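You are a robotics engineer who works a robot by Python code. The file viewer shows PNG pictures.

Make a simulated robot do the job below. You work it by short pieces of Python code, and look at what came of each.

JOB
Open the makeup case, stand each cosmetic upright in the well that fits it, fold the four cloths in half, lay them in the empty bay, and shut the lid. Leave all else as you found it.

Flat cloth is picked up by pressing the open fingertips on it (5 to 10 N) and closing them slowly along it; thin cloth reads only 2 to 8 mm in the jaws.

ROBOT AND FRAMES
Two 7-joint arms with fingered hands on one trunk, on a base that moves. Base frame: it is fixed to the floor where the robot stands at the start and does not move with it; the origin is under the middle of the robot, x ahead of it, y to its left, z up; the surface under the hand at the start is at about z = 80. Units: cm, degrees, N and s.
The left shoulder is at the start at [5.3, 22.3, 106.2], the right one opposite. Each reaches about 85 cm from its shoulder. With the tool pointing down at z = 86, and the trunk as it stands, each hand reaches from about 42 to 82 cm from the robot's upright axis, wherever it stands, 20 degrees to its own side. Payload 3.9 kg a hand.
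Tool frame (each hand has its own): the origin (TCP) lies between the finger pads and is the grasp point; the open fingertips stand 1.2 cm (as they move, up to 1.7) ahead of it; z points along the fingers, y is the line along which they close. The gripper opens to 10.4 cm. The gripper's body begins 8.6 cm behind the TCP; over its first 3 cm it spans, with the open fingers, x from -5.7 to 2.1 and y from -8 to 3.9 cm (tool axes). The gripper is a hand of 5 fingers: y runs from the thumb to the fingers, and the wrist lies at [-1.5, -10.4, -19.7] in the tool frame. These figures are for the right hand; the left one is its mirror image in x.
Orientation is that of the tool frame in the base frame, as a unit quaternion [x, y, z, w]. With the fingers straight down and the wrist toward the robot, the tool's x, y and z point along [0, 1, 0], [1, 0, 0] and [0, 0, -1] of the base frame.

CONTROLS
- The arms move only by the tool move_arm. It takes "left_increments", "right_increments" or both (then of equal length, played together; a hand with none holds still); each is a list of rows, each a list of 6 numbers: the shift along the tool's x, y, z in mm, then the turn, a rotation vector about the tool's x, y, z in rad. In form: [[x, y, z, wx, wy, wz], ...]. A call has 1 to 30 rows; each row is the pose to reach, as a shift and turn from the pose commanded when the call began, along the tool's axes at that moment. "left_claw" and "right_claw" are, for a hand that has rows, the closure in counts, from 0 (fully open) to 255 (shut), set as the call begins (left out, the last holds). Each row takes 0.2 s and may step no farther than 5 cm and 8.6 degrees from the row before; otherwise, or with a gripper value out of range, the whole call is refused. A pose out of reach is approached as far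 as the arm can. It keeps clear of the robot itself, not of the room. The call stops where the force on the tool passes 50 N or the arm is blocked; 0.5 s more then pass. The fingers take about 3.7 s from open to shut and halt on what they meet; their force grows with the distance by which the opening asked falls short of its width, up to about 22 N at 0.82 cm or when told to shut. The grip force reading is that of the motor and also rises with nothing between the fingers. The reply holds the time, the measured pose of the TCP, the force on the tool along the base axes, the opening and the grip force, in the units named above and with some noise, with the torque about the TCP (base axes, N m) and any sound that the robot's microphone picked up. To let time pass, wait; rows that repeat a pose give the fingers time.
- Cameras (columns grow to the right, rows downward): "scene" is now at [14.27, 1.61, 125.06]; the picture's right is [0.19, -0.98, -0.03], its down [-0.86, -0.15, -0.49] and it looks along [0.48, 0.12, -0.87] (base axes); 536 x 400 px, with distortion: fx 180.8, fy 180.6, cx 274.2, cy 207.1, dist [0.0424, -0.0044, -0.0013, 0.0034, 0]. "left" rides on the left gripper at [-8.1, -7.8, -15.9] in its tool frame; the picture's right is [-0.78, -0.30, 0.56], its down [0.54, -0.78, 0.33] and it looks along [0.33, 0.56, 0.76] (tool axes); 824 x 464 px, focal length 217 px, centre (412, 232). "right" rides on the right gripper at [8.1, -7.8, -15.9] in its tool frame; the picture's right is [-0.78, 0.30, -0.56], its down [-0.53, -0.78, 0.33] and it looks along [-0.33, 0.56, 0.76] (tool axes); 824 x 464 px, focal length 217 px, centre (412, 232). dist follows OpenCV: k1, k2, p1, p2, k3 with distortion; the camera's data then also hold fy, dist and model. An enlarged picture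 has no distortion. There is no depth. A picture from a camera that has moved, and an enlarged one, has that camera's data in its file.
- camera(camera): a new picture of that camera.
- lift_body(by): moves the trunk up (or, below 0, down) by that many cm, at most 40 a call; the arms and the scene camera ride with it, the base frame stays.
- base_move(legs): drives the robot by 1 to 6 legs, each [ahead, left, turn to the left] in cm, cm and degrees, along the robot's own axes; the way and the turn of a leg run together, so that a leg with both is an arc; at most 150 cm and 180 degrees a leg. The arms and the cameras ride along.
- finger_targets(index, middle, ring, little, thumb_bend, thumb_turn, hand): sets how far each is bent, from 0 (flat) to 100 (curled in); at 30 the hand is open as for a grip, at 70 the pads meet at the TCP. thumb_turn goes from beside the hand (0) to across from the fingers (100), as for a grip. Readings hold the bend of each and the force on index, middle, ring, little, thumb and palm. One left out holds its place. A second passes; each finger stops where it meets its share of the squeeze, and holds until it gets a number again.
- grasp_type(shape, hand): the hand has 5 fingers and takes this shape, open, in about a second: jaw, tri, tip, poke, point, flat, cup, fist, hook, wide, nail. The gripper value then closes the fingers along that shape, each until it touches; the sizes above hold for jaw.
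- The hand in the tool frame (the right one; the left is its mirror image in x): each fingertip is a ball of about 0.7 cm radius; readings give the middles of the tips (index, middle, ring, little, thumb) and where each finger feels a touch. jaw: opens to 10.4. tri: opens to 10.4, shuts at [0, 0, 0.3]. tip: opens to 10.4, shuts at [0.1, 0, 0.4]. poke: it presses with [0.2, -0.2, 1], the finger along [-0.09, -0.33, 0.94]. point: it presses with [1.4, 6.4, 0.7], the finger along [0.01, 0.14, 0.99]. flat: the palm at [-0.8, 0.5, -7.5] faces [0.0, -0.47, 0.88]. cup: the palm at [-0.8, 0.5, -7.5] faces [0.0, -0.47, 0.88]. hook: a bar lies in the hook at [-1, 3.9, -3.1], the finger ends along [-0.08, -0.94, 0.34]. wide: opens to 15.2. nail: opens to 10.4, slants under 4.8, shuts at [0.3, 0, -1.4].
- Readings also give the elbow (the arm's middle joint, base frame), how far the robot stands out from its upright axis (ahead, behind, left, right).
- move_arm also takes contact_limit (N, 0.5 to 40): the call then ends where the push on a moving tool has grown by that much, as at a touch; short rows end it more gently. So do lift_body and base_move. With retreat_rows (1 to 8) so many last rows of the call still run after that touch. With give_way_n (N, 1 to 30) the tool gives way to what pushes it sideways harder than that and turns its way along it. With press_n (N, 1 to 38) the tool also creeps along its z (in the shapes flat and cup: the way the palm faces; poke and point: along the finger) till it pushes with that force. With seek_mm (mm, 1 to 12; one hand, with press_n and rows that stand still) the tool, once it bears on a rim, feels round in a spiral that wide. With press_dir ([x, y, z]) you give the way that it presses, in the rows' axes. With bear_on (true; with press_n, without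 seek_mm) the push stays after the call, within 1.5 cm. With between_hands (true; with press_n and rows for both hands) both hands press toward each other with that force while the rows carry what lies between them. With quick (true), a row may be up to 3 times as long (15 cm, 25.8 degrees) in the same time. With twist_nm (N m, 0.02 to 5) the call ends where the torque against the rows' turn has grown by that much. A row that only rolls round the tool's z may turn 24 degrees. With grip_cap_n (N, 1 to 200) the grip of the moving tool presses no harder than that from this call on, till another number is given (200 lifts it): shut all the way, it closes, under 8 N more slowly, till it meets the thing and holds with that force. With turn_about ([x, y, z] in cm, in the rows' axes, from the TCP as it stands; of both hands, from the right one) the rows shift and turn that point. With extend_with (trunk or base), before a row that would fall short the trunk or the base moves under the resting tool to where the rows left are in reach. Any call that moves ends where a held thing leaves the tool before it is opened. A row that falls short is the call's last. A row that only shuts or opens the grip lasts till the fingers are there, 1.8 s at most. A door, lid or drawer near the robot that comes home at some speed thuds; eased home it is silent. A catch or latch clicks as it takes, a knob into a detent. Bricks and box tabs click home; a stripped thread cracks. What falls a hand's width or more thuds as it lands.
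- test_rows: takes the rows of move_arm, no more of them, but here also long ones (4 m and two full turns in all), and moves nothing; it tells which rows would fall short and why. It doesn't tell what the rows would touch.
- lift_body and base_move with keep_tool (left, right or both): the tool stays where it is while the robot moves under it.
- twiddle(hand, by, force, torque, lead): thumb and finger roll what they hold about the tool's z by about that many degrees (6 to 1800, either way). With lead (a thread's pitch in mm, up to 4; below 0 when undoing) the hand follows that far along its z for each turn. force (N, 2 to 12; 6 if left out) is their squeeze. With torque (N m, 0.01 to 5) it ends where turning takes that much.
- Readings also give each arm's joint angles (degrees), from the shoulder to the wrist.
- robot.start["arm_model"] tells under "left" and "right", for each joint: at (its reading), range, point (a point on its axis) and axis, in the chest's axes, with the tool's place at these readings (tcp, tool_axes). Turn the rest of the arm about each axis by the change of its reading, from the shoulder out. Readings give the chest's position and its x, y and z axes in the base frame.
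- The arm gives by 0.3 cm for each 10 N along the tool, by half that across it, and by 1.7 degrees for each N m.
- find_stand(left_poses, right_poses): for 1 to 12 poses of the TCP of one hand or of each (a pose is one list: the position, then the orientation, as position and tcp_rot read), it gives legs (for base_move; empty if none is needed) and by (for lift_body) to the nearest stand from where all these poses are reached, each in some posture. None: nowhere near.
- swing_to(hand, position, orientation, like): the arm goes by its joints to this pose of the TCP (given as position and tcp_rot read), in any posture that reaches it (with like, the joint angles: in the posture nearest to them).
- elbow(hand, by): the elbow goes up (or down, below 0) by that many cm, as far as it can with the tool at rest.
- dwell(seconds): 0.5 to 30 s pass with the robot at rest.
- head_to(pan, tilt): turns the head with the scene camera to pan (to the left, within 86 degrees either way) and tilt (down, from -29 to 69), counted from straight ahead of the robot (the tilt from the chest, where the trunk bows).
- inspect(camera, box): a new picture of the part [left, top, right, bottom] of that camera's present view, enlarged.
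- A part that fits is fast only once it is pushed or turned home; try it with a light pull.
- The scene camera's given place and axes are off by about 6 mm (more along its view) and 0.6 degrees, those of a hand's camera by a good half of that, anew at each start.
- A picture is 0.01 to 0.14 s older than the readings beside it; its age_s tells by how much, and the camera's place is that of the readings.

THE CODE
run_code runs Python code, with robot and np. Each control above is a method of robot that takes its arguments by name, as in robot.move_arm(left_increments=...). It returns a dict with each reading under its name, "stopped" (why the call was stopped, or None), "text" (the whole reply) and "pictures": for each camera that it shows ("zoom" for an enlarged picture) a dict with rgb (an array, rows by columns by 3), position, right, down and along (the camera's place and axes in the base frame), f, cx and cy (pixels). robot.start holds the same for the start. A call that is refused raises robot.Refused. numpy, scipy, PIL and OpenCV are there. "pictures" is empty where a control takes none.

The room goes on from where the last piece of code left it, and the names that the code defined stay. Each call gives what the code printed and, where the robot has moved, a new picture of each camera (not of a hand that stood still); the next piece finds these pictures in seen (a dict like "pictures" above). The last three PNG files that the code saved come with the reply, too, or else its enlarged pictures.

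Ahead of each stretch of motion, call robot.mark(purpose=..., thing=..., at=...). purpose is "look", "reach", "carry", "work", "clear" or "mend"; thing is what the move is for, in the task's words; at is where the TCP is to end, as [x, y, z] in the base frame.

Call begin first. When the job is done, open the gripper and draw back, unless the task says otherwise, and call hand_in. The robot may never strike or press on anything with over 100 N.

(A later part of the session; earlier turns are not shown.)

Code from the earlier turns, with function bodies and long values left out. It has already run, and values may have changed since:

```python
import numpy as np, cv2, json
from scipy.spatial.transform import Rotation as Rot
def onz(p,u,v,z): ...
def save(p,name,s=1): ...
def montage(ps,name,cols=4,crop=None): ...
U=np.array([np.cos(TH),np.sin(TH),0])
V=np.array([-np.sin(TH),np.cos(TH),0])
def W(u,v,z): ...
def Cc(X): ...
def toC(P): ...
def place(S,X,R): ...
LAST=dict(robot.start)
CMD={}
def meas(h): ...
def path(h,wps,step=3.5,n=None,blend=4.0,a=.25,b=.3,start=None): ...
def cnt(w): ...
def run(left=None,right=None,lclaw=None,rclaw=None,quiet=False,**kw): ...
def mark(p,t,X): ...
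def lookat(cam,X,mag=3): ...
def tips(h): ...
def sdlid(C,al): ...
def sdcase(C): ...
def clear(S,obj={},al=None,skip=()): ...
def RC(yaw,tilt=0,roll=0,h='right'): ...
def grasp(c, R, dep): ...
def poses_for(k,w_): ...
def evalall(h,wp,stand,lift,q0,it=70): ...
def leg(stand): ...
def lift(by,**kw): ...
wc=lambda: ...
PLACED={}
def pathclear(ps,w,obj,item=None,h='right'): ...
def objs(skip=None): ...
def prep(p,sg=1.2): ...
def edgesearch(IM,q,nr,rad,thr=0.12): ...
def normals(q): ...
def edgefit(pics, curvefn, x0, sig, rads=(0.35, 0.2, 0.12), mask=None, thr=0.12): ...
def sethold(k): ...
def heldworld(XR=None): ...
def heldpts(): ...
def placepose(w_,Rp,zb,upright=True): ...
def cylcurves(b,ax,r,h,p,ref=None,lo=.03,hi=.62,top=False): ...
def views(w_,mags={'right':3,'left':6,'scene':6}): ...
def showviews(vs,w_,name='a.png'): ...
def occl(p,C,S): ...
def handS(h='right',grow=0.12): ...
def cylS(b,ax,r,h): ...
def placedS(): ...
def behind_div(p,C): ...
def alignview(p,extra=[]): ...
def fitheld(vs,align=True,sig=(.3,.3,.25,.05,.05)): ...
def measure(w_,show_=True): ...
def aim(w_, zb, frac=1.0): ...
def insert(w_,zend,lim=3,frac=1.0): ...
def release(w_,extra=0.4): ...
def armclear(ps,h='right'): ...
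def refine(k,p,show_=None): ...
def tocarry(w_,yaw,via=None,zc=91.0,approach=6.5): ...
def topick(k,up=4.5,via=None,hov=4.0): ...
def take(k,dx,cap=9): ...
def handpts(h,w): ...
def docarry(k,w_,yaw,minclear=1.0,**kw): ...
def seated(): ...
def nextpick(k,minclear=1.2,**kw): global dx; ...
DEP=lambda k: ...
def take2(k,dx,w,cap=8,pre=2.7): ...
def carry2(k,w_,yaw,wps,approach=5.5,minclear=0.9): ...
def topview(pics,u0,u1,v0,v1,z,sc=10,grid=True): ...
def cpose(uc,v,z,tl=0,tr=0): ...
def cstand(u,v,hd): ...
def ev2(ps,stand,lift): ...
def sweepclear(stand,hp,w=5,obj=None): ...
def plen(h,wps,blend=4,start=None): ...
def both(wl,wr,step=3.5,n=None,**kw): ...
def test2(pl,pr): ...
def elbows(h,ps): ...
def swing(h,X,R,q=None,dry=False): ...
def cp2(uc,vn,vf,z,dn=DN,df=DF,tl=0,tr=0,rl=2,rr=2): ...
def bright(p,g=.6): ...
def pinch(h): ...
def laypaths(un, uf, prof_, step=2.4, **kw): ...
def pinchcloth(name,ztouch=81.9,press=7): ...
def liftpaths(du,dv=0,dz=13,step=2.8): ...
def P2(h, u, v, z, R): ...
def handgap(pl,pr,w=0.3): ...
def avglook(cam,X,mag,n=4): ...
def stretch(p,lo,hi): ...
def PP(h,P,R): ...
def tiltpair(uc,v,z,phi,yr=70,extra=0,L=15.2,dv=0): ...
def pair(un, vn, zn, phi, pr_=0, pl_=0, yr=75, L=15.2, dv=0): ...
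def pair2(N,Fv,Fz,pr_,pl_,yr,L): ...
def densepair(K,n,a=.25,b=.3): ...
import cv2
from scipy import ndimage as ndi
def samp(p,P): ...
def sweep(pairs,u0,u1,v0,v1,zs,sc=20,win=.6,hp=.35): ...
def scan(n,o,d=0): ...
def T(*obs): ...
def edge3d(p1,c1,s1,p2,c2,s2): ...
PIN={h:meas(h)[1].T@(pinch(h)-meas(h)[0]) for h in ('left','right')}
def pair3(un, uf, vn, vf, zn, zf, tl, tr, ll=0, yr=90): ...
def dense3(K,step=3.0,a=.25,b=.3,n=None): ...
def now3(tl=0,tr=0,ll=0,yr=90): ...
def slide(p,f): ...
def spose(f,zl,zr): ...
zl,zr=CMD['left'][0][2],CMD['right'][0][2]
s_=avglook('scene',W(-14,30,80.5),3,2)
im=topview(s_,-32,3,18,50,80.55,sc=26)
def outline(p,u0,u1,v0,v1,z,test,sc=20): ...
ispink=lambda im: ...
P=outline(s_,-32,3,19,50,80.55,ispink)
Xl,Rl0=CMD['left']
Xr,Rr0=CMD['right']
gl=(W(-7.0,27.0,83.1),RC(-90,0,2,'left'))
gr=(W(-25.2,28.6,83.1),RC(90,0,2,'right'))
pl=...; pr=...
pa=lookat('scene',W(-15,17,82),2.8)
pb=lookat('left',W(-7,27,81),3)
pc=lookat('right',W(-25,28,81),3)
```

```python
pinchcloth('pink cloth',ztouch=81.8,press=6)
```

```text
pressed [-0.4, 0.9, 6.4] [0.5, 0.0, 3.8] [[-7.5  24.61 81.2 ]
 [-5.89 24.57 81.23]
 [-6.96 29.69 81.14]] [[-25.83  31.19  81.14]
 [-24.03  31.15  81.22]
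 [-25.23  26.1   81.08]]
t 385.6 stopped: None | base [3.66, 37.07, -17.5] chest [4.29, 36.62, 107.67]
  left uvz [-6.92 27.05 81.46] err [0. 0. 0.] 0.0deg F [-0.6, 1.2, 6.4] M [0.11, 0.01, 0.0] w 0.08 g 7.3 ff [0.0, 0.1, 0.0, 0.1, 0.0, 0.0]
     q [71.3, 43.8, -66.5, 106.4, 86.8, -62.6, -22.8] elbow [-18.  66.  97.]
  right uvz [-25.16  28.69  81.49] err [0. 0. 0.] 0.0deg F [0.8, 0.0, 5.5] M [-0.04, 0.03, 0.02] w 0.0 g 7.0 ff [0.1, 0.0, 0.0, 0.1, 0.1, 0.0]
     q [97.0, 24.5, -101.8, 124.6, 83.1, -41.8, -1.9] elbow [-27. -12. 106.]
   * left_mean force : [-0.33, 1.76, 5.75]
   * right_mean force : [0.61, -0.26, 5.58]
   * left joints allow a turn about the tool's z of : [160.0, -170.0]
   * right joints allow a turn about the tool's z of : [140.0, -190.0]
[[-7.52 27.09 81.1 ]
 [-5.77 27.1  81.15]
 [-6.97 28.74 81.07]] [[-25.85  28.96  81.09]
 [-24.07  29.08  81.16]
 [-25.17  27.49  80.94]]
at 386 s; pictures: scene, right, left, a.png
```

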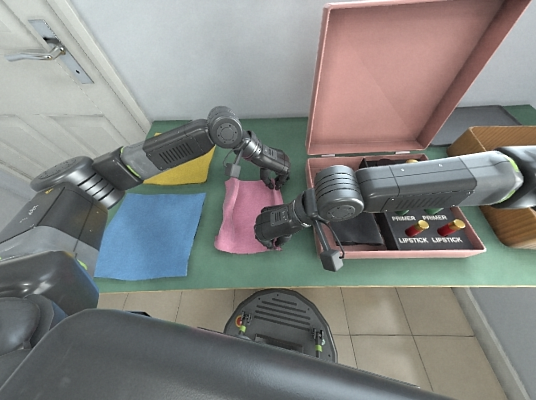

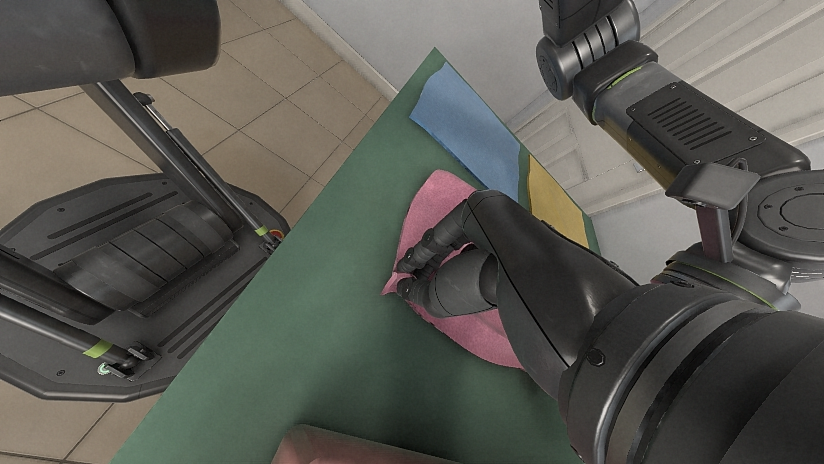

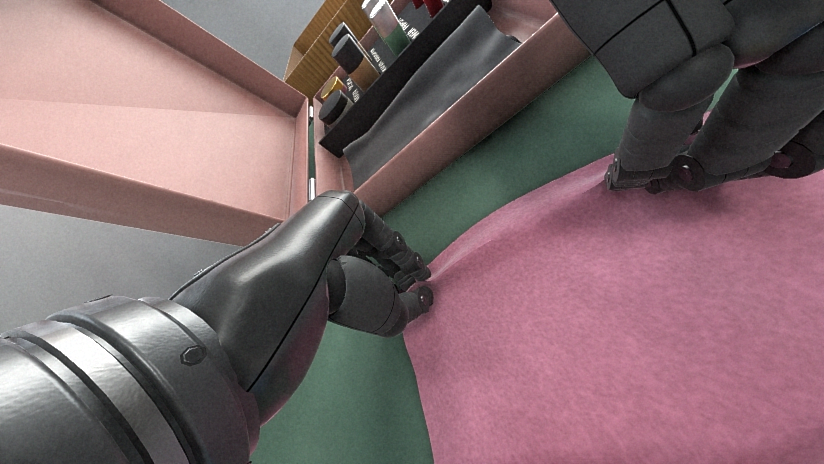

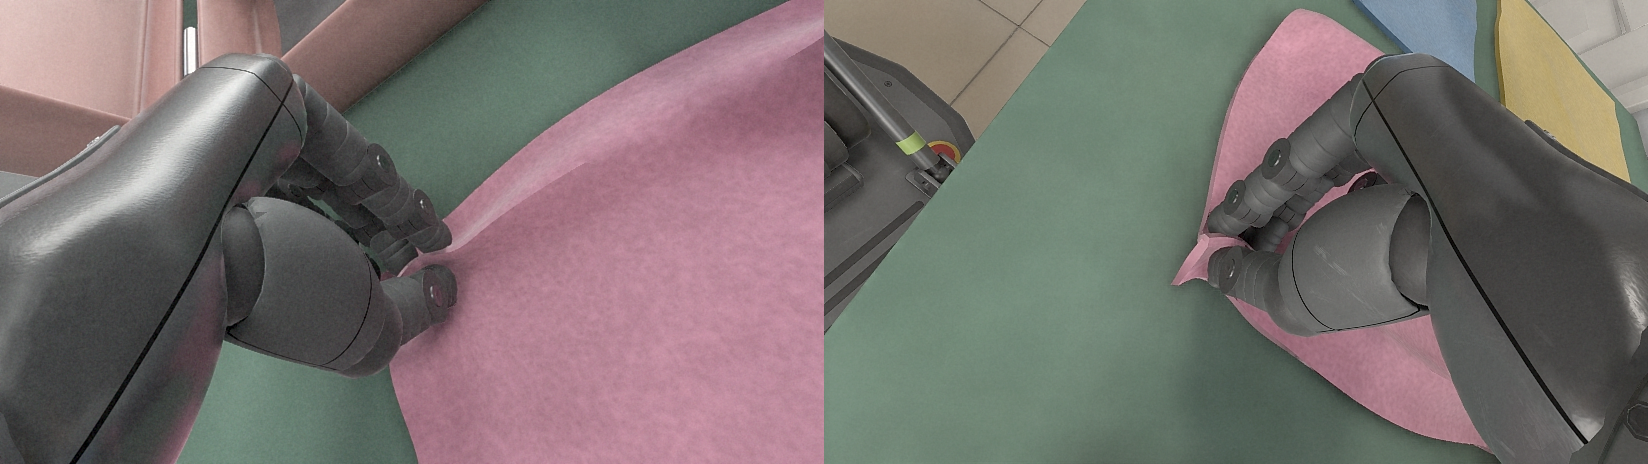

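```python
def setpin():
    global PIN
    PIN={h:meas(h)[1].T@(pinch(h)-meas(h)[0]) for h in ('left','right')}
    return float(np.linalg.norm(pinch('left')-pinch('right')))
def pair3(un,uf,vn,vf,zn,zf,tl,tr,ll=0,yr=90):
    q=lambda ax,a_:Rot.from_rotvec(np.radians(a_)*ax).as_matrix()
    Rl_=q(-V,ll)@q(-U,tl)@RC(-90,0,2,'left');Rr_=q(U,tr)@RC(yr,0,2,'right')
    return (W(uf,vf,zf)-Rl_@PIN['left'],Rl_),(W(un,vn,zn)-Rr_@PIN['right'],Rr_)
def now3(tl=0,tr=0,ll=0,yr=90):
    l_=Cc(CMD['left'][0]+CMD['left'][1]@PIN['left']);r_=Cc(CMD['right'][0]+CMD['right'][1]@PIN['right'])
    return tuple(float(x) for x in (r_[0],l_[0],r_[1],l_[1],r_[2],l_[2],tl,tr,ll,yr))
def chk(pl,pr,w=.3):
    t=test2(pl,pr);print(len(pl),t[:420],pathclear(pl,w,PLACED,h='left'),pathclear(pr,w,PLACED,h='right'),handgap(pl,pr).min());return t.startswith('every')
L=setpin();k0=now3();print(L,k0)
un=-24.1;uf=un+L
K=[k0,(k0[0],k0[0]+L,29.5,29,89,89,1,1,1,89),(-24.7,-24.7+L,29,29,100,100,7,7,3,86),(un,uf,24,24,107,107,12,12,5,84),(un,uf,15,15,108,108,12,12,5,84),(un,uf,5.5,5.5,107.3,107.3,12,12,5,84)]
pl,pr=dense3(K,step=3.2,a=.25,b=.3);KL=K[-1]
if chk(pl,pr):
    mark('carry','pink cloth',pr[-1][0])
    run(left=pl,right=pr,lclaw=255,rclaw=255,grip_cap_n=14)
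    pa=lookat('scene',W(-15,7,93),2.4); pb=lookat('left',W(-14,6,95),1.4); pc=lookat('right',W(-16,6,92),1.6)
    save(bright(pa,.7),'a.png',2);save(bright(pb,.7),'b.png',1.3);save(bright(pc,.7),'c.png',1.3)
```

```text
18.263688834422222 (-25.069166142211028, -6.808762435343021, 28.255184439747374, 27.914442135049057, 81.03465244693157, 81.09694999575112, 0.0, 0.0, 0.0, 90.0)
19 every row is in reach ((0.5, 'table'), 0, 19) ((0.5, 'table'), 0, 19) 7.5
t 390.8 stopped: None | base [3.66, 37.07, -17.5] chest [4.29, 36.35, 107.76]
  left uvz [ -5.94   4.59 107.48] err [ 0.04 -0.14 -0.34] 0.4deg F [-0.4, 0.3, 0.1] M [0.0, -0.01, 0.02] w 0.0 g 14.3 ff [0.1, 0.0, 0.0, 0.0, 0.0, 0.1]
     q [101.1, 8.7, -62.0, 77.7, 90.9, -67.4, -10.7] elbow [-12.  46. 110.]
  right uvz [-24.09   5.83 107.53] err [ 0.05 -0.   -0.31] 0.3deg F [0.1, -0.5, 0.8] M [-0.04, 0.0, 0.0] w 0.0 g 13.7 ff [0.1, 0.0, 0.1, 0.0, 0.0, 0.1]
     q [101.5, 63.5, -60.5, 114.0, 138.6, -78.7, -35.7] elbow [-44. -25. 109.]
   * left joints allow a turn about the tool's z of : [60.0, -140.0]
   * right joints allow a turn about the tool's z of : [230.0, -140.0]
at 392 s; pictures: scene, right, left, a.png, b.png, c.png
```

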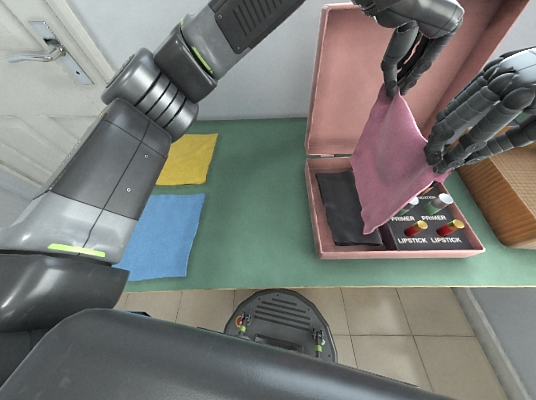

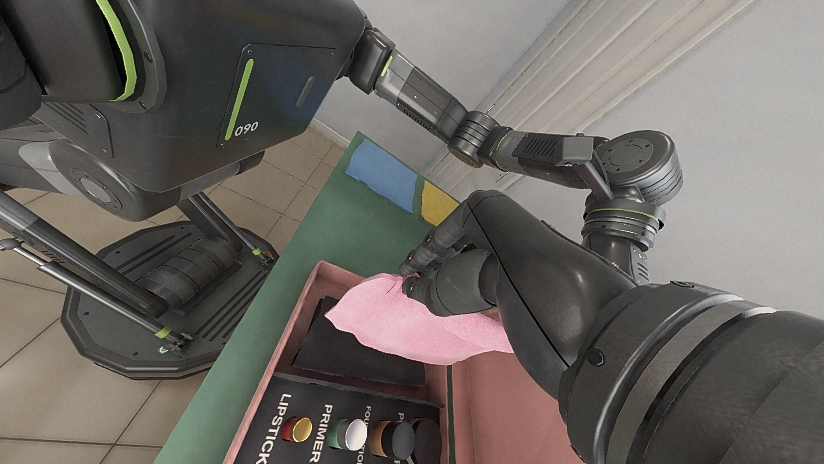

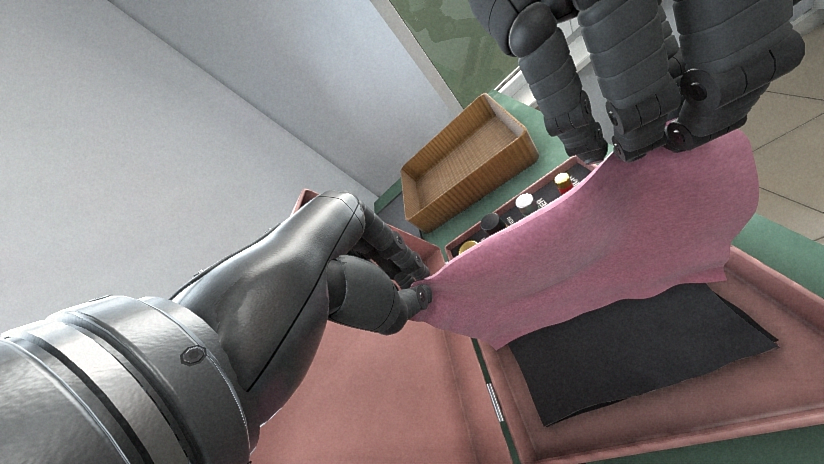

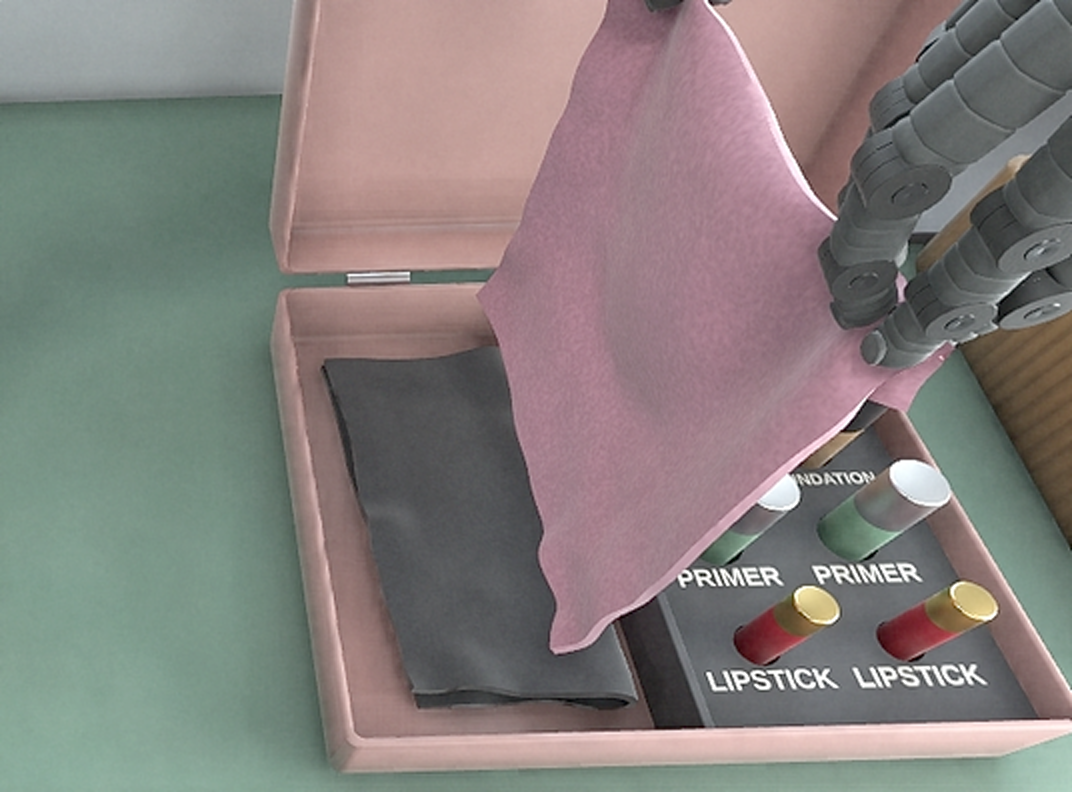

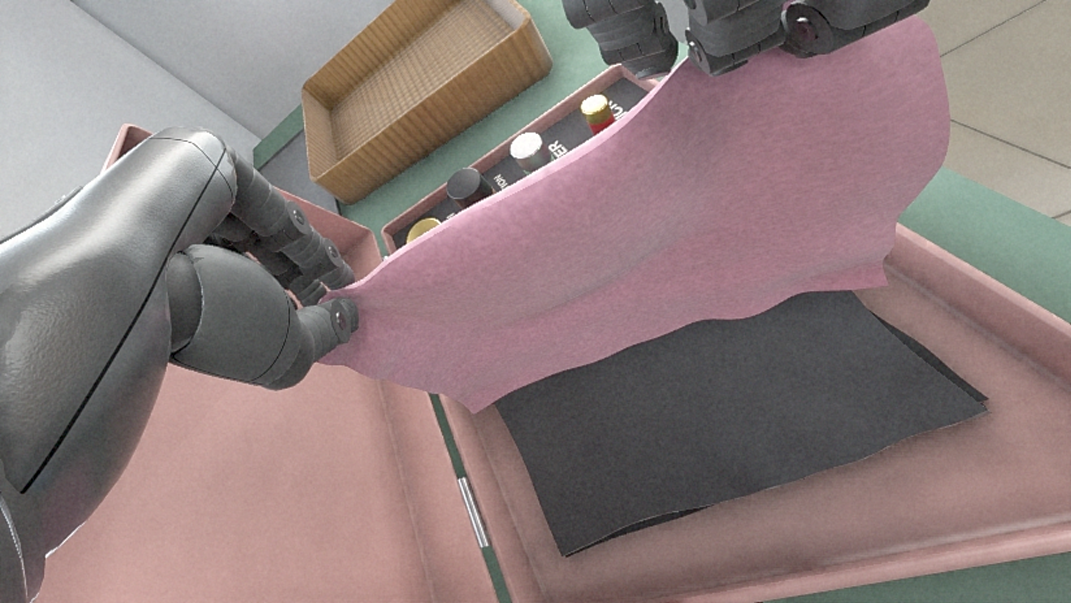

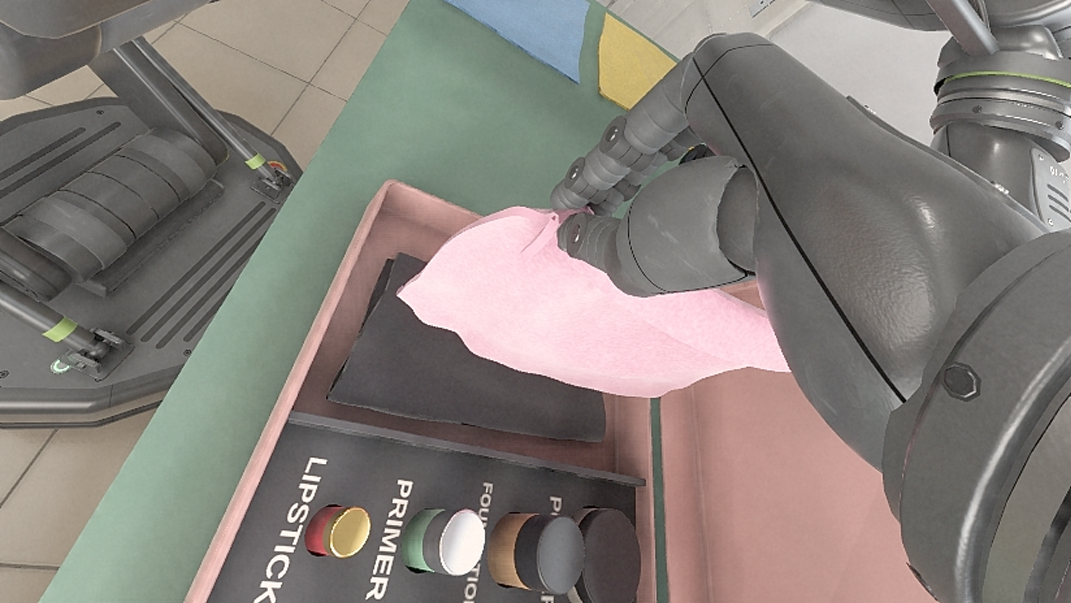

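```python
print('near bottom',T((pa,553,652,2),(pc,397,293,1.3)),T((pa,553,652,2),(pb,886,286,1.3)))
print('far bottom',T((pa,478,295,2),(pb,474,413,1.3)))
print(Cc(pinch('left')),Cc(pinch('right')))
for x,y in ((513,408),(545,520)):
    print([Cc(onz(pa,x/2,y/2,z))[:2] for z in (86,87)])
for x,y in ((690,323),(800,294)): print('L',[Cc(onz(pb,x/1.3,y/1.3,z))[:2] for z in (86,87)])
print('flap near',T((pa,911,411,2),(pc,522,251,1.3)))
print('black',T((pa,322,362,2),(pb,565,557,1.3)),T((pa,413,692,2),(pc,402,252,1.3)),T((pa,636,697,2),(pc,329,398,1.3)),Cc(onz(pc,603/1.3,441/1.3,82)))
```

```text
near bottom (array([-25.44,   7.67,  87.14]), [0.1, 0.1]) (array([-25.57,   8.01,  87.33]), [0.24, 0.24])
far bottom (array([-2.49,  6.18, 87.16]), [0.12, 0.12])
[ -5.67   5.27 107.03] [-23.78   5.62 107.11]
[array([-10.25,   5.41]), array([-11.01,   5.96])]
[array([-17.7 ,   5.54]), array([-18.27,   6.08])]
L [array([-17.82,   6.02]), array([-17.73,   6.3 ])]
L [array([-23.05,   6.82]), array([-22.81,   7.07])]
flap near (array([-25.17,   4.19, 105.12]), [0.09, 0.09])
black (array([-2.66, 14.74, 81.7 ]), [0.17, 0.17]) (array([-25.23,  12.92,  81.92]), [0.29, 0.29]) (array([-26.19,   1.62,  82.23]), [0.03, 0.03]) [-2.19  2.81 82.  ]
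at 392 s; pictures: none, as the robot has not moved
```

```python
un=-24.2;uf=un+L
K=[KL,(un,uf,1.5,2.0,103.7,103.7,10,10,5,84),(un,uf,5.0,5.5,102.0,102.0,9,9,5,84),(un,uf,8.2,8.6,99.0,99.0,6,6,4,85),(un,uf,11.4,11.8,94.6,94.6,3,3,4,86)]
pl,pr=dense3(K,step=2.0,a=.2,b=.2);KL=K[-1]
if chk(pl,pr):
    mark('work','pink cloth',pr[-1][0])
    run(left=pl,right=pr)
    pa=lookat('scene',W(-15,9,85),3.6); pb=lookat('left',W(-14,9,85),1.6); pc=lookat('right',W(-16,6,84),2)
    save(bright(pa,.7),'a.png',2);save(bright(pb,.7),'b.png',1.3);save(bright(pc,.8),'c.png',1.3)
```

```text
12 every row is in reach ((4.2, 'lid'), 10, 12) ((9.7, 'case'), 11, 12) 7.8
t 394.5 stopped: None | base [3.66, 37.07, -17.5] chest [4.29, 36.4, 107.81]
  left uvz [-6.08 10.9  94.72] err [-0.01 -0.05 -0.28] 0.2deg F [0.0, 0.2, 0.2] M [-0.03, 0.01, 0.01] w 0.0 g 14.1 ff [0.1, 0.0, 0.0, 0.0, 0.1, 0.0]
     q [91.0, 18.7, -69.0, 90.8, 86.0, -66.6, -9.7] elbow [-12.  51. 104.]
  right uvz [-24.22  11.79  94.81] err [ 0.03 -0.02 -0.27] 0.3deg F [0.3, -0.5, 1.3] M [-0.05, 0.02, 0.01] w 0.0 g 14.0 ff [0.0, 0.1, 0.0, 0.0, 0.0, 0.1]
     q [93.6, 57.5, -71.5, 127.2, 117.6, -66.1, -30.2] elbow [-41. -24. 106.]
   * left joints allow a turn about the tool's z of : [90.0, -180.0]
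   * right joints allow a turn about the tool's z of : [50.0, -170.0]
at 395 s; pictures: scene, right, left, a.png, b.png, c.png
```

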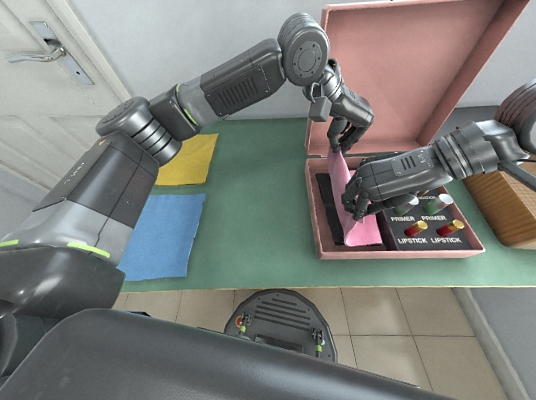

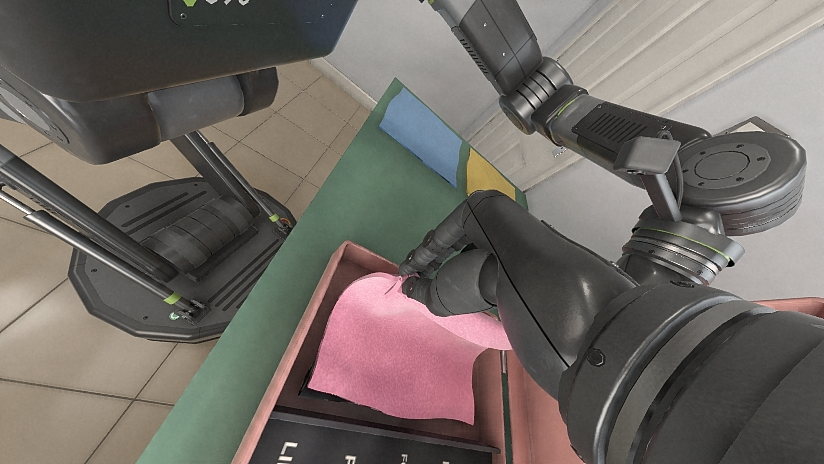

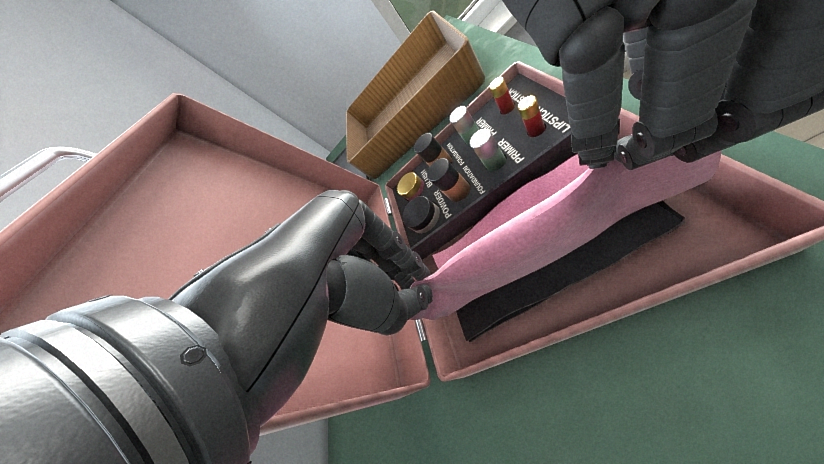

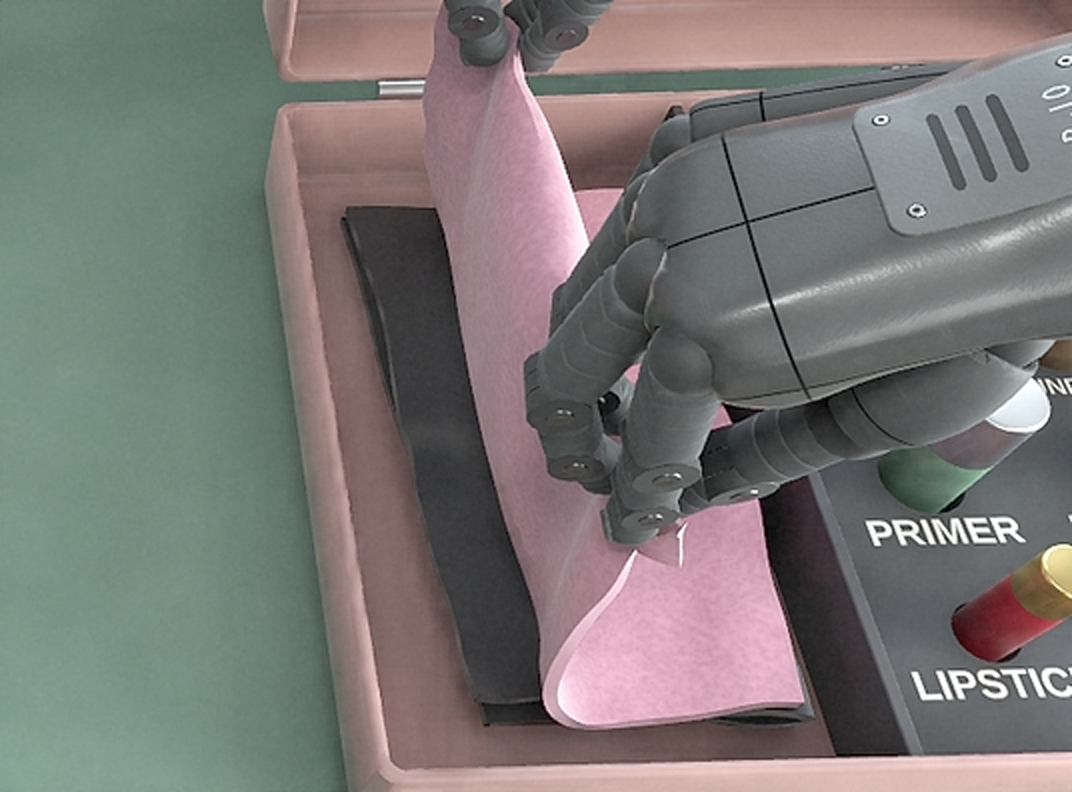

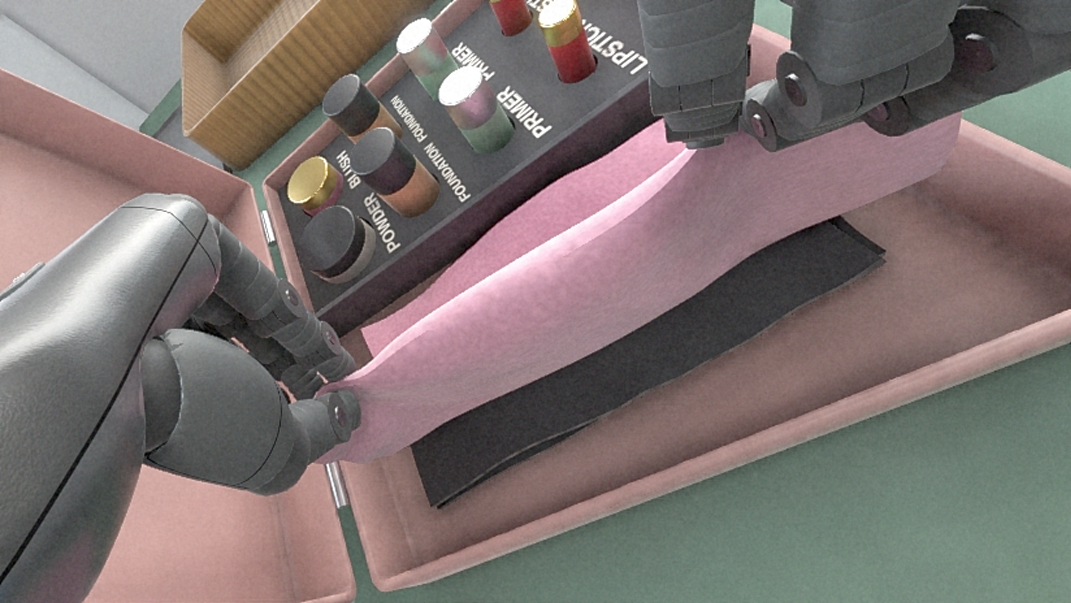

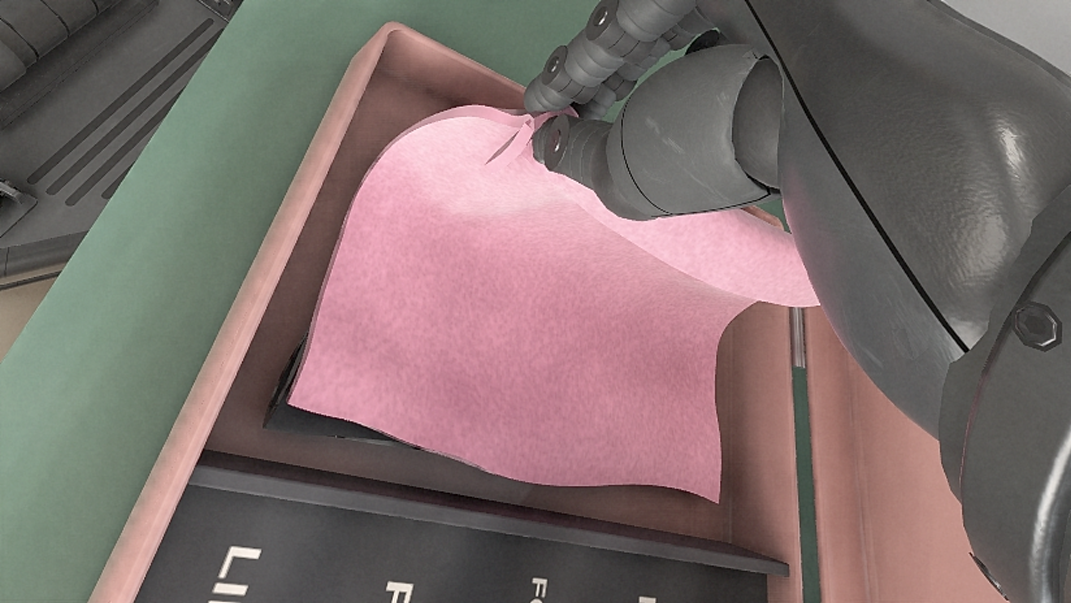

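```python
n_=T((pa,803,703,2),(pc,289,403,1.3));f_=T((pb,361,326,1.3),(pc,719,502,1.3));print(n_,f_)
print('flap near',T((pa,681,566,2),(pc,487,164,1.3)),Cc(pinch('right')),Cc(pinch('left')))
vn=n_[0][1]+4.3;vf=f_[0][1]+4.3
du=((n_[0][0]+f_[0][0])/2-(un-1.9+uf+3.6)/2);print('du',du)
K=[KL,(un,uf,11.5,11.8,92,92,2,2,3,87),(un+du*.5,uf+du*.5,vn+2.4,vf+2.6,89.0,89.0,0,0,2,88),(un+du,uf+du,vn,vf,86.3,86.3,0,0,2,88)]
pl,pr=dense3(K,step=1.9,a=.2,b=.3);KL=K[-1];print(KL)
if chk(pl,pr) and abs(du)<1.5:
    mark('work','pink cloth',pr[-1][0])
    run(left=pl,right=pr)
    pa=lookat('scene',W(-15,9,84),4); pb=lookat('left',W(-12,8,84),1.8); pc=lookat('right',W(-18,6,84),1.8)
    save(bright(pa,.8),'a.png',2);save(bright(pb,.8),'b.png',1.3);save(bright(pc,.8),'c.png',1.3)
```

```text
(array([-26.09,   2.17,  83.03]), [0.15, 0.15]) (array([-2.6 ,  2.12, 82.69]), [0.12, 0.12])
flap near (array([-25.2 ,   9.81,  92.45]), [0.08, 0.08]) [-23.9   11.53  94.43] [-5.83 11.68 94.37]
du -0.12554517906876406
(np.float64(-24.32554517906876), np.float64(-6.061856344646541), np.float64(6.468575615923976), np.float64(6.423769011200704), 86.3, 86.3, 0, 0, 2, 88)
7 every row is in reach ((2.7, 'lid'), 5, 7) ((3.0, 'case'), 6, 7) 7.4
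t 396.9 stopped: None | base [3.66, 37.07, -17.5] chest [4.34, 36.33, 107.61]
  left uvz [-6.16  5.49 86.33] err [ 0.02 -0.07 -0.33] 0.3deg F [-0.1, 0.1, 0.4] M [-0.01, 0.01, 0.0] w 0.0 g 14.2 ff [0.0, 0.1, 0.1, 0.0, 0.0, 0.0]
     q [86.3, 9.0, -75.1, 79.7, 81.2, -61.8, -11.2] elbow [-12.  46. 101.]
  right uvz [-24.39   6.83  86.48] err [ 0.   -0.07 -0.28] 0.4deg F [0.2, -0.2, 1.5] M [-0.08, 0.02, 0.01] w 0.0 g 14.4 ff [0.0, 0.1, 0.1, 0.0, 0.0, 0.0]
     q [85.3, 64.4, -77.5, 126.1, 112.3, -64.6, -44.9] elbow [-45. -25. 104.]
   * left joints allow a turn about the tool's z of : [70.0, -140.0]
   * right joints allow a turn about the tool's z of : [50.0, -170.0]
at 398 s; pictures: scene, right, left, a.png, b.png, c.png
```

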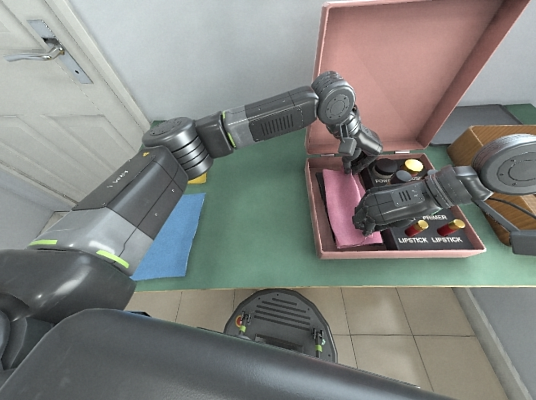

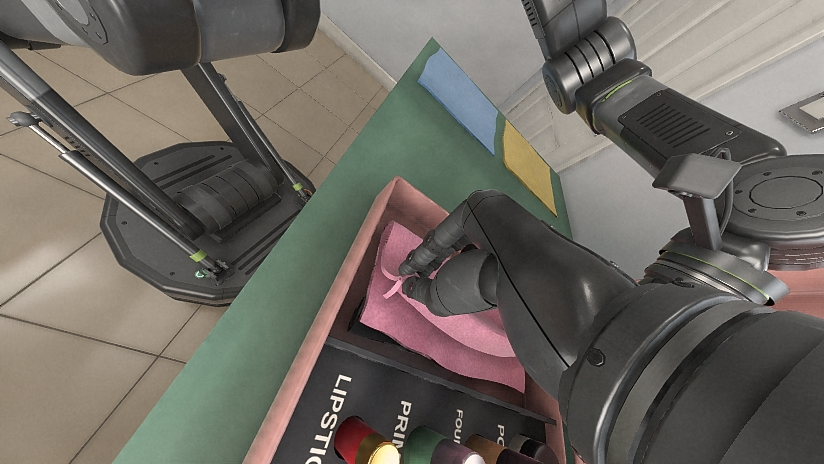

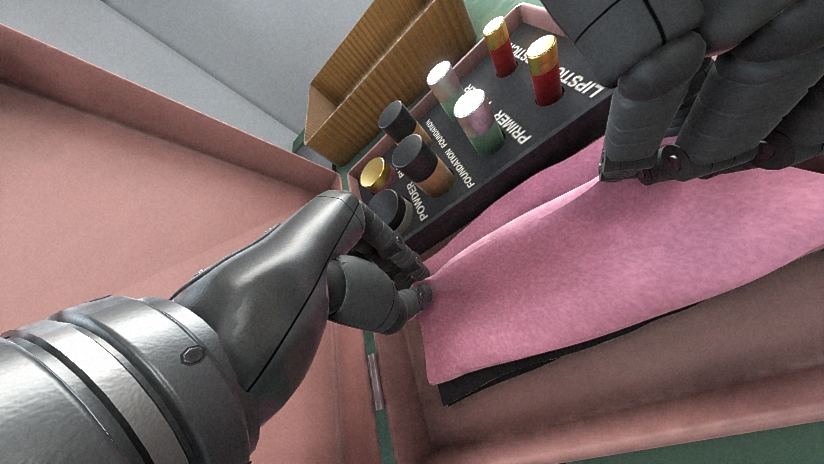

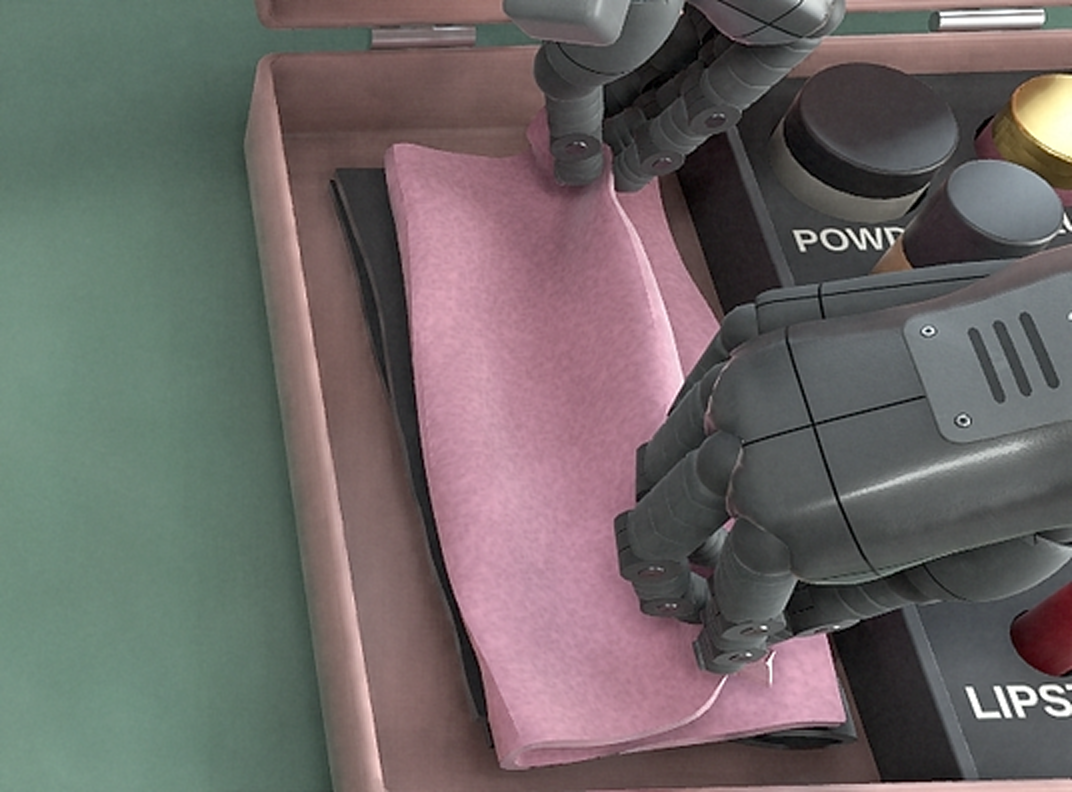

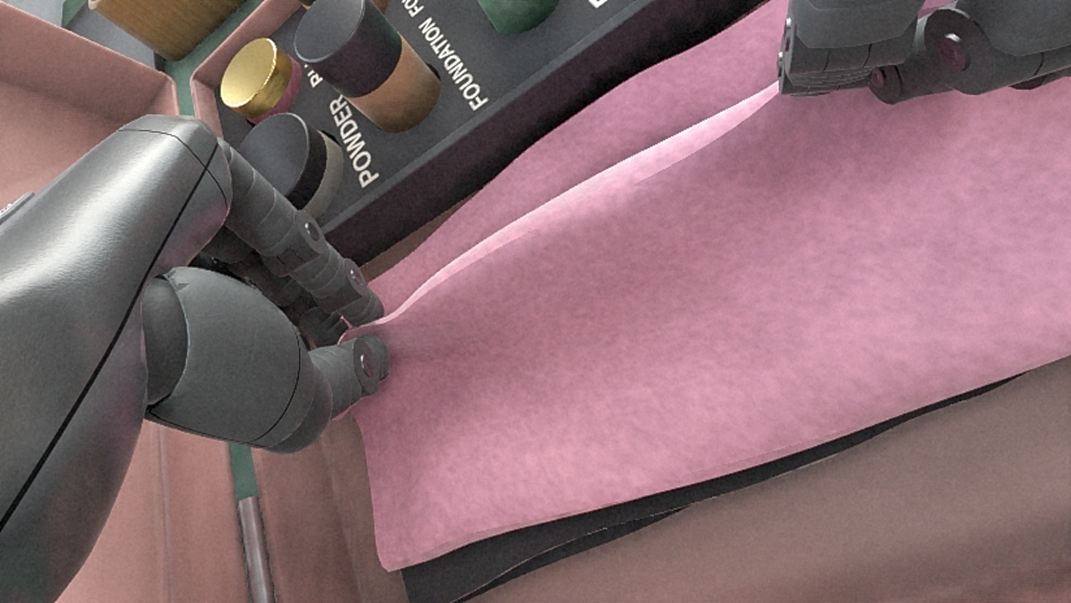

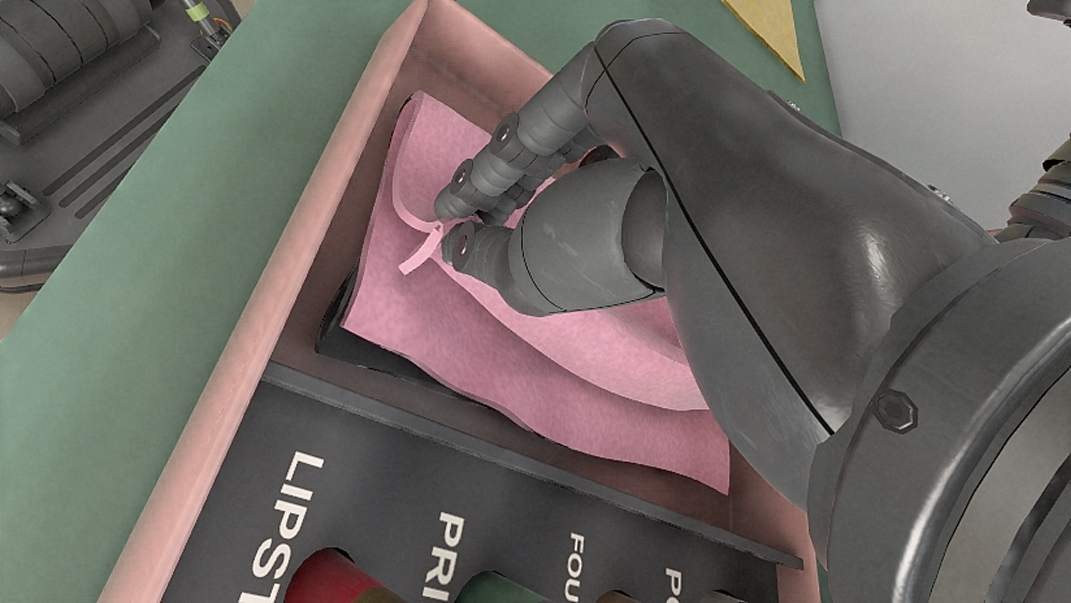

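```python
def poses(un,v,z,L=18.4,t=0,ll=0,yr=88): return pair3(un,un+L,v,v,z,z,t,t,ll,yr)
SET=dict(blue=poses(-30.2,53,81),blueup=poses(-27,50,103,t=10,ll=3),yel=poses(-2.1,52.8,81),yelup=poses(-8,48,104,t=10,ll=3),bayup=poses(-24.2,1.8,107.5,t=12,ll=5,yr=84),baylow=poses(-24.2,6.5,88,ll=2))
q0={h:LAST[h+'_joint angles'] for h in('left','right')}
print(LAST['robot x, y, heading'])
def rate(st,lf=1,keys=SET):
    o={}
    for i,h in enumerate(('left','right')):
        r=evalall(h,[SET[k][i] for k in keys],st,lf,q0[h],60);o[h]=[(k,x[0],x[1],x[2]) for k,x in zip(keys,r)]
    return o
for nm,st in (('M',tuple(LAST['robot x, y, heading'])),('a',cstand(-52,32,-5)),('b',cstand(-51,34,0)),('c',cstand(-50,30,0)),('d',cstand(-52,36,-10))):
    o=rate(st);print(nm,np.round(st,1));print('   L',o['left']);print('   R',o['right'])
```

```text
[3.66, 37.07, -17.5]
M [  3.7  37.1 -17.5]
   L [('blue', 27, np.float64(0.0), 30.1), ('blueup', 34, np.float64(0.0), 30.4), ('yel', 6, np.float64(0.0), 27.5), ('yelup', 24, np.float64(0.0), 31.1), ('bayup', 28, np.float64(0.0), 19.7), ('baylow', 33, np.float64(0.0), 23.7)]
   R [('blue', 3, np.float64(0.0), 6.6), ('blueup', 15, np.float64(0.0), 5.1), ('yel', 2, np.float64(15.8), 18.2), ('yelup', 10, np.float64(0.0), 14.7), ('bayup', 26, np.float64(0.0), 20.5), ('baylow', 17, np.float64(0.0), 21.0)]
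a [  5.6  39.9 -10. ]
   L [('blue', 27, np.float64(0.0), 28.1), ('blueup', 36, np.float64(0.0), 27.8), ('yel', 5, np.float64(0.2), 25.5), ('yelup', 26, np.float64(0.0), 29.1), ('bayup', 14, np.float64(0.0), 14.9), ('baylow', 18, np.float64(0.0), 20.0)]
   R [('blue', 13, np.float64(0.0), 6.6), ('blueup', 26, np.float64(0.0), 4.3), ('yel', 9, np.float64(0.0), 19.8), ('yelup', 26, np.float64(0.0), 18.6), ('bayup', 18, np.float64(0.0), 21.4), ('baylow', 11, np.float64(0.0), 19.2)]
b [ 6.8 41.8 -5. ]
   L [('blue', 27, np.float64(0.0), 27.3), ('blueup', 36, np.float64(0.0), 26.0), ('yel', 2, np.float64(0.6), 24.4), ('yelup', 27, np.float64(0.0), 27.5), ('bayup', 3, np.float64(0.0), 11.7), ('baylow', 7, np.float64(0.0), 17.2)]
   R [('blue', 19, np.float64(0.0), 6.5), ('blueup', 22, np.float64(0.0), 3.7), ('yel', 21, np.float64(0.0), 22.0), ('yelup', 36, np.float64(0.0), 19.6), ('bayup', 14, np.float64(0.0), 21.8), ('baylow', 8, np.float64(0.0), 18.9)]
c [ 7.4 37.7 -5. ]
   L [('blue', 27, np.float64(0.0), 27.7), ('blueup', 35, np.float64(0.0), 27.0), ('yel', 5, np.float64(0.3), 24.9), ('yelup', 25, np.float64(0.0), 28.4), ('bayup', 12, np.float64(0.0), 14.3), ('baylow', 16, np.float64(0.0), 19.4)]
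   R [('blue', 12, np.float64(0.0), 5.5), ('blueup', 26, np.float64(0.0), 2.7), ('yel', 15, np.float64(0.0), 21.0), ('yelup', 30, np.float64(0.0), 18.4), ('bayup', 14, np.float64(0.0), 18.3), ('baylow', 2, np.float64(0.0), 15.9)]
d [  5.9  43.8 -15. ]
   L [('blue', 21, np.float64(0.0), 26.2), ('blueup', 30, np.float64(0.0), 26.2), ('yel', 33, np.float64(0.0), 27.9), ('yelup', 30, np.float64(0.0), 30.1), ('bayup', 13, np.float64(0.0), 14.6), ('baylow', 17, np.float64(0.0), 19.9)]
   R [('blue', 16, np.float64(0.0), 5.9), ('blueup', 27, np.float64(0.0), 4.2), ('yel', 9, np.float64(0.0), 19.9), ('yelup', 26, np.float64(0.0), 18.7), ('bayup', 20, np.float64(0.0), 24.6), ('baylow', 18, np.float64(0.0), 21.9)]
at 398 s; pictures: none, as the robot has not moved
```

```python
best=None
for u_,v_,h_ in ((-52,37,-8),(-51,37,-9),(-52,38.5,-9),(-52,35.5,-7.5),(-51,39,-11)):
    o=rate(cstand(u_,v_,h_));m=min(x[1] for h in o for x in o[h]);print((u_,v_,h_),m,[x[1] for x in o['left']],[x[1] for x in o['right']],min(x[3] for x in o['right']))
Xl,Rl0=CMD['left'];Xr,Rr0=CMD['right']
pl1=path('left',[(Xl+[0,0,1.0]+.3*V,Rl0)],n=3,a=.6,b=0);pr1=path('right',[(Xr+[0,0,1.0]+.3*V,Rr0)],n=3,a=.6,b=0)
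pl2=path('left',[(Xl+[0,0,4]+1*V,Rl0),(W(-7.5,13,94),Rl0)],n=6,start=pl1[-1],a=.1);pr2=path('right',[(Xr+[0,0,4]+1*V,Rr0),(W(-25.5,14,94),Rr0)],n=6,start=pr1[-1],a=.1)
if chk(pl1+pl2,pr1+pr2,3.6):
    mark('clear','pink cloth',pr2[-1][0])
    run(left=pl1+pl2,right=pr1+pr2,lclaw=cnt(3.6),rclaw=cnt(3.6))
    pa=lookat('scene',W(-15,9,84),4); pb=lookat('left',W(-12,8,84),2.2); pc=lookat('right',W(-16,7,84),2.2)
    save(bright(pa,.8),'a.png',2);save(bright(pb,.8),'b.png',1.3);save(bright(pc,.8),'c.png',1.3)
```

```text
(-52, 37, -8) 7 [22, 31, 29, 31, 7, 12] [19, 24, 14, 30, 19, 18] 4.6
(-51, 37, -9) 10 [19, 28, 35, 32, 10, 14] [17, 23, 14, 30, 18, 17] 3.6
(-52, 38.5, -9) 5 [21, 30, 32, 32, 5, 11] [21, 23, 15, 31, 18, 21] 4.7
(-52, 35.5, -7.5) 10 [23, 32, 26, 29, 10, 15] [17, 26, 12, 29, 19, 16] 4.5
(-51, 39, -11) 8 [17, 26, 37, 33, 8, 13] [20, 22, 14, 30, 17, 21] 3.7
9 every row is in reach ((2.4, 'case'), 0, 9) ((3.1, 'case'), 0, 9) 7.4
t 403.1 stopped: None | base [3.66, 37.07, -17.5] chest [4.36, 36.43, 107.64]
  left uvz [-7.53 12.95 93.74] err [-0.03 -0.04 -0.26] 0.2deg F [0.1, 0.0, 0.4] M [0.03, 0.01, -0.02] w 3.65 g 0.1 ff [0.0, 0.0, 0.0, 0.0, 0.1, 0.0]
     q [91.4, 21.0, -70.1, 94.5, 87.3, -68.9, -6.8] elbow [-12.  53. 104.]
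  right uvz [-25.46  14.01  93.71] err [ 0.04  0.01 -0.29] 0.4deg F [0.2, -0.3, 0.9] M [-0.03, 0.02, 0.02] w 3.53 g 0.0 ff [0.1, 0.0, 0.1, 0.0, 0.1, 0.0]
     q [96.1, 53.1, -74.4, 130.2, 113.6, -65.6, -24.9] elbow [-39. -23. 107.]
   * left joints allow a turn about the tool's z of : [120.0, -190.0]
   * right joints allow a turn about the tool's z of : [40.0, -180.0]
at 403 s; pictures: scene, right, left, a.png, b.png, c.png
```

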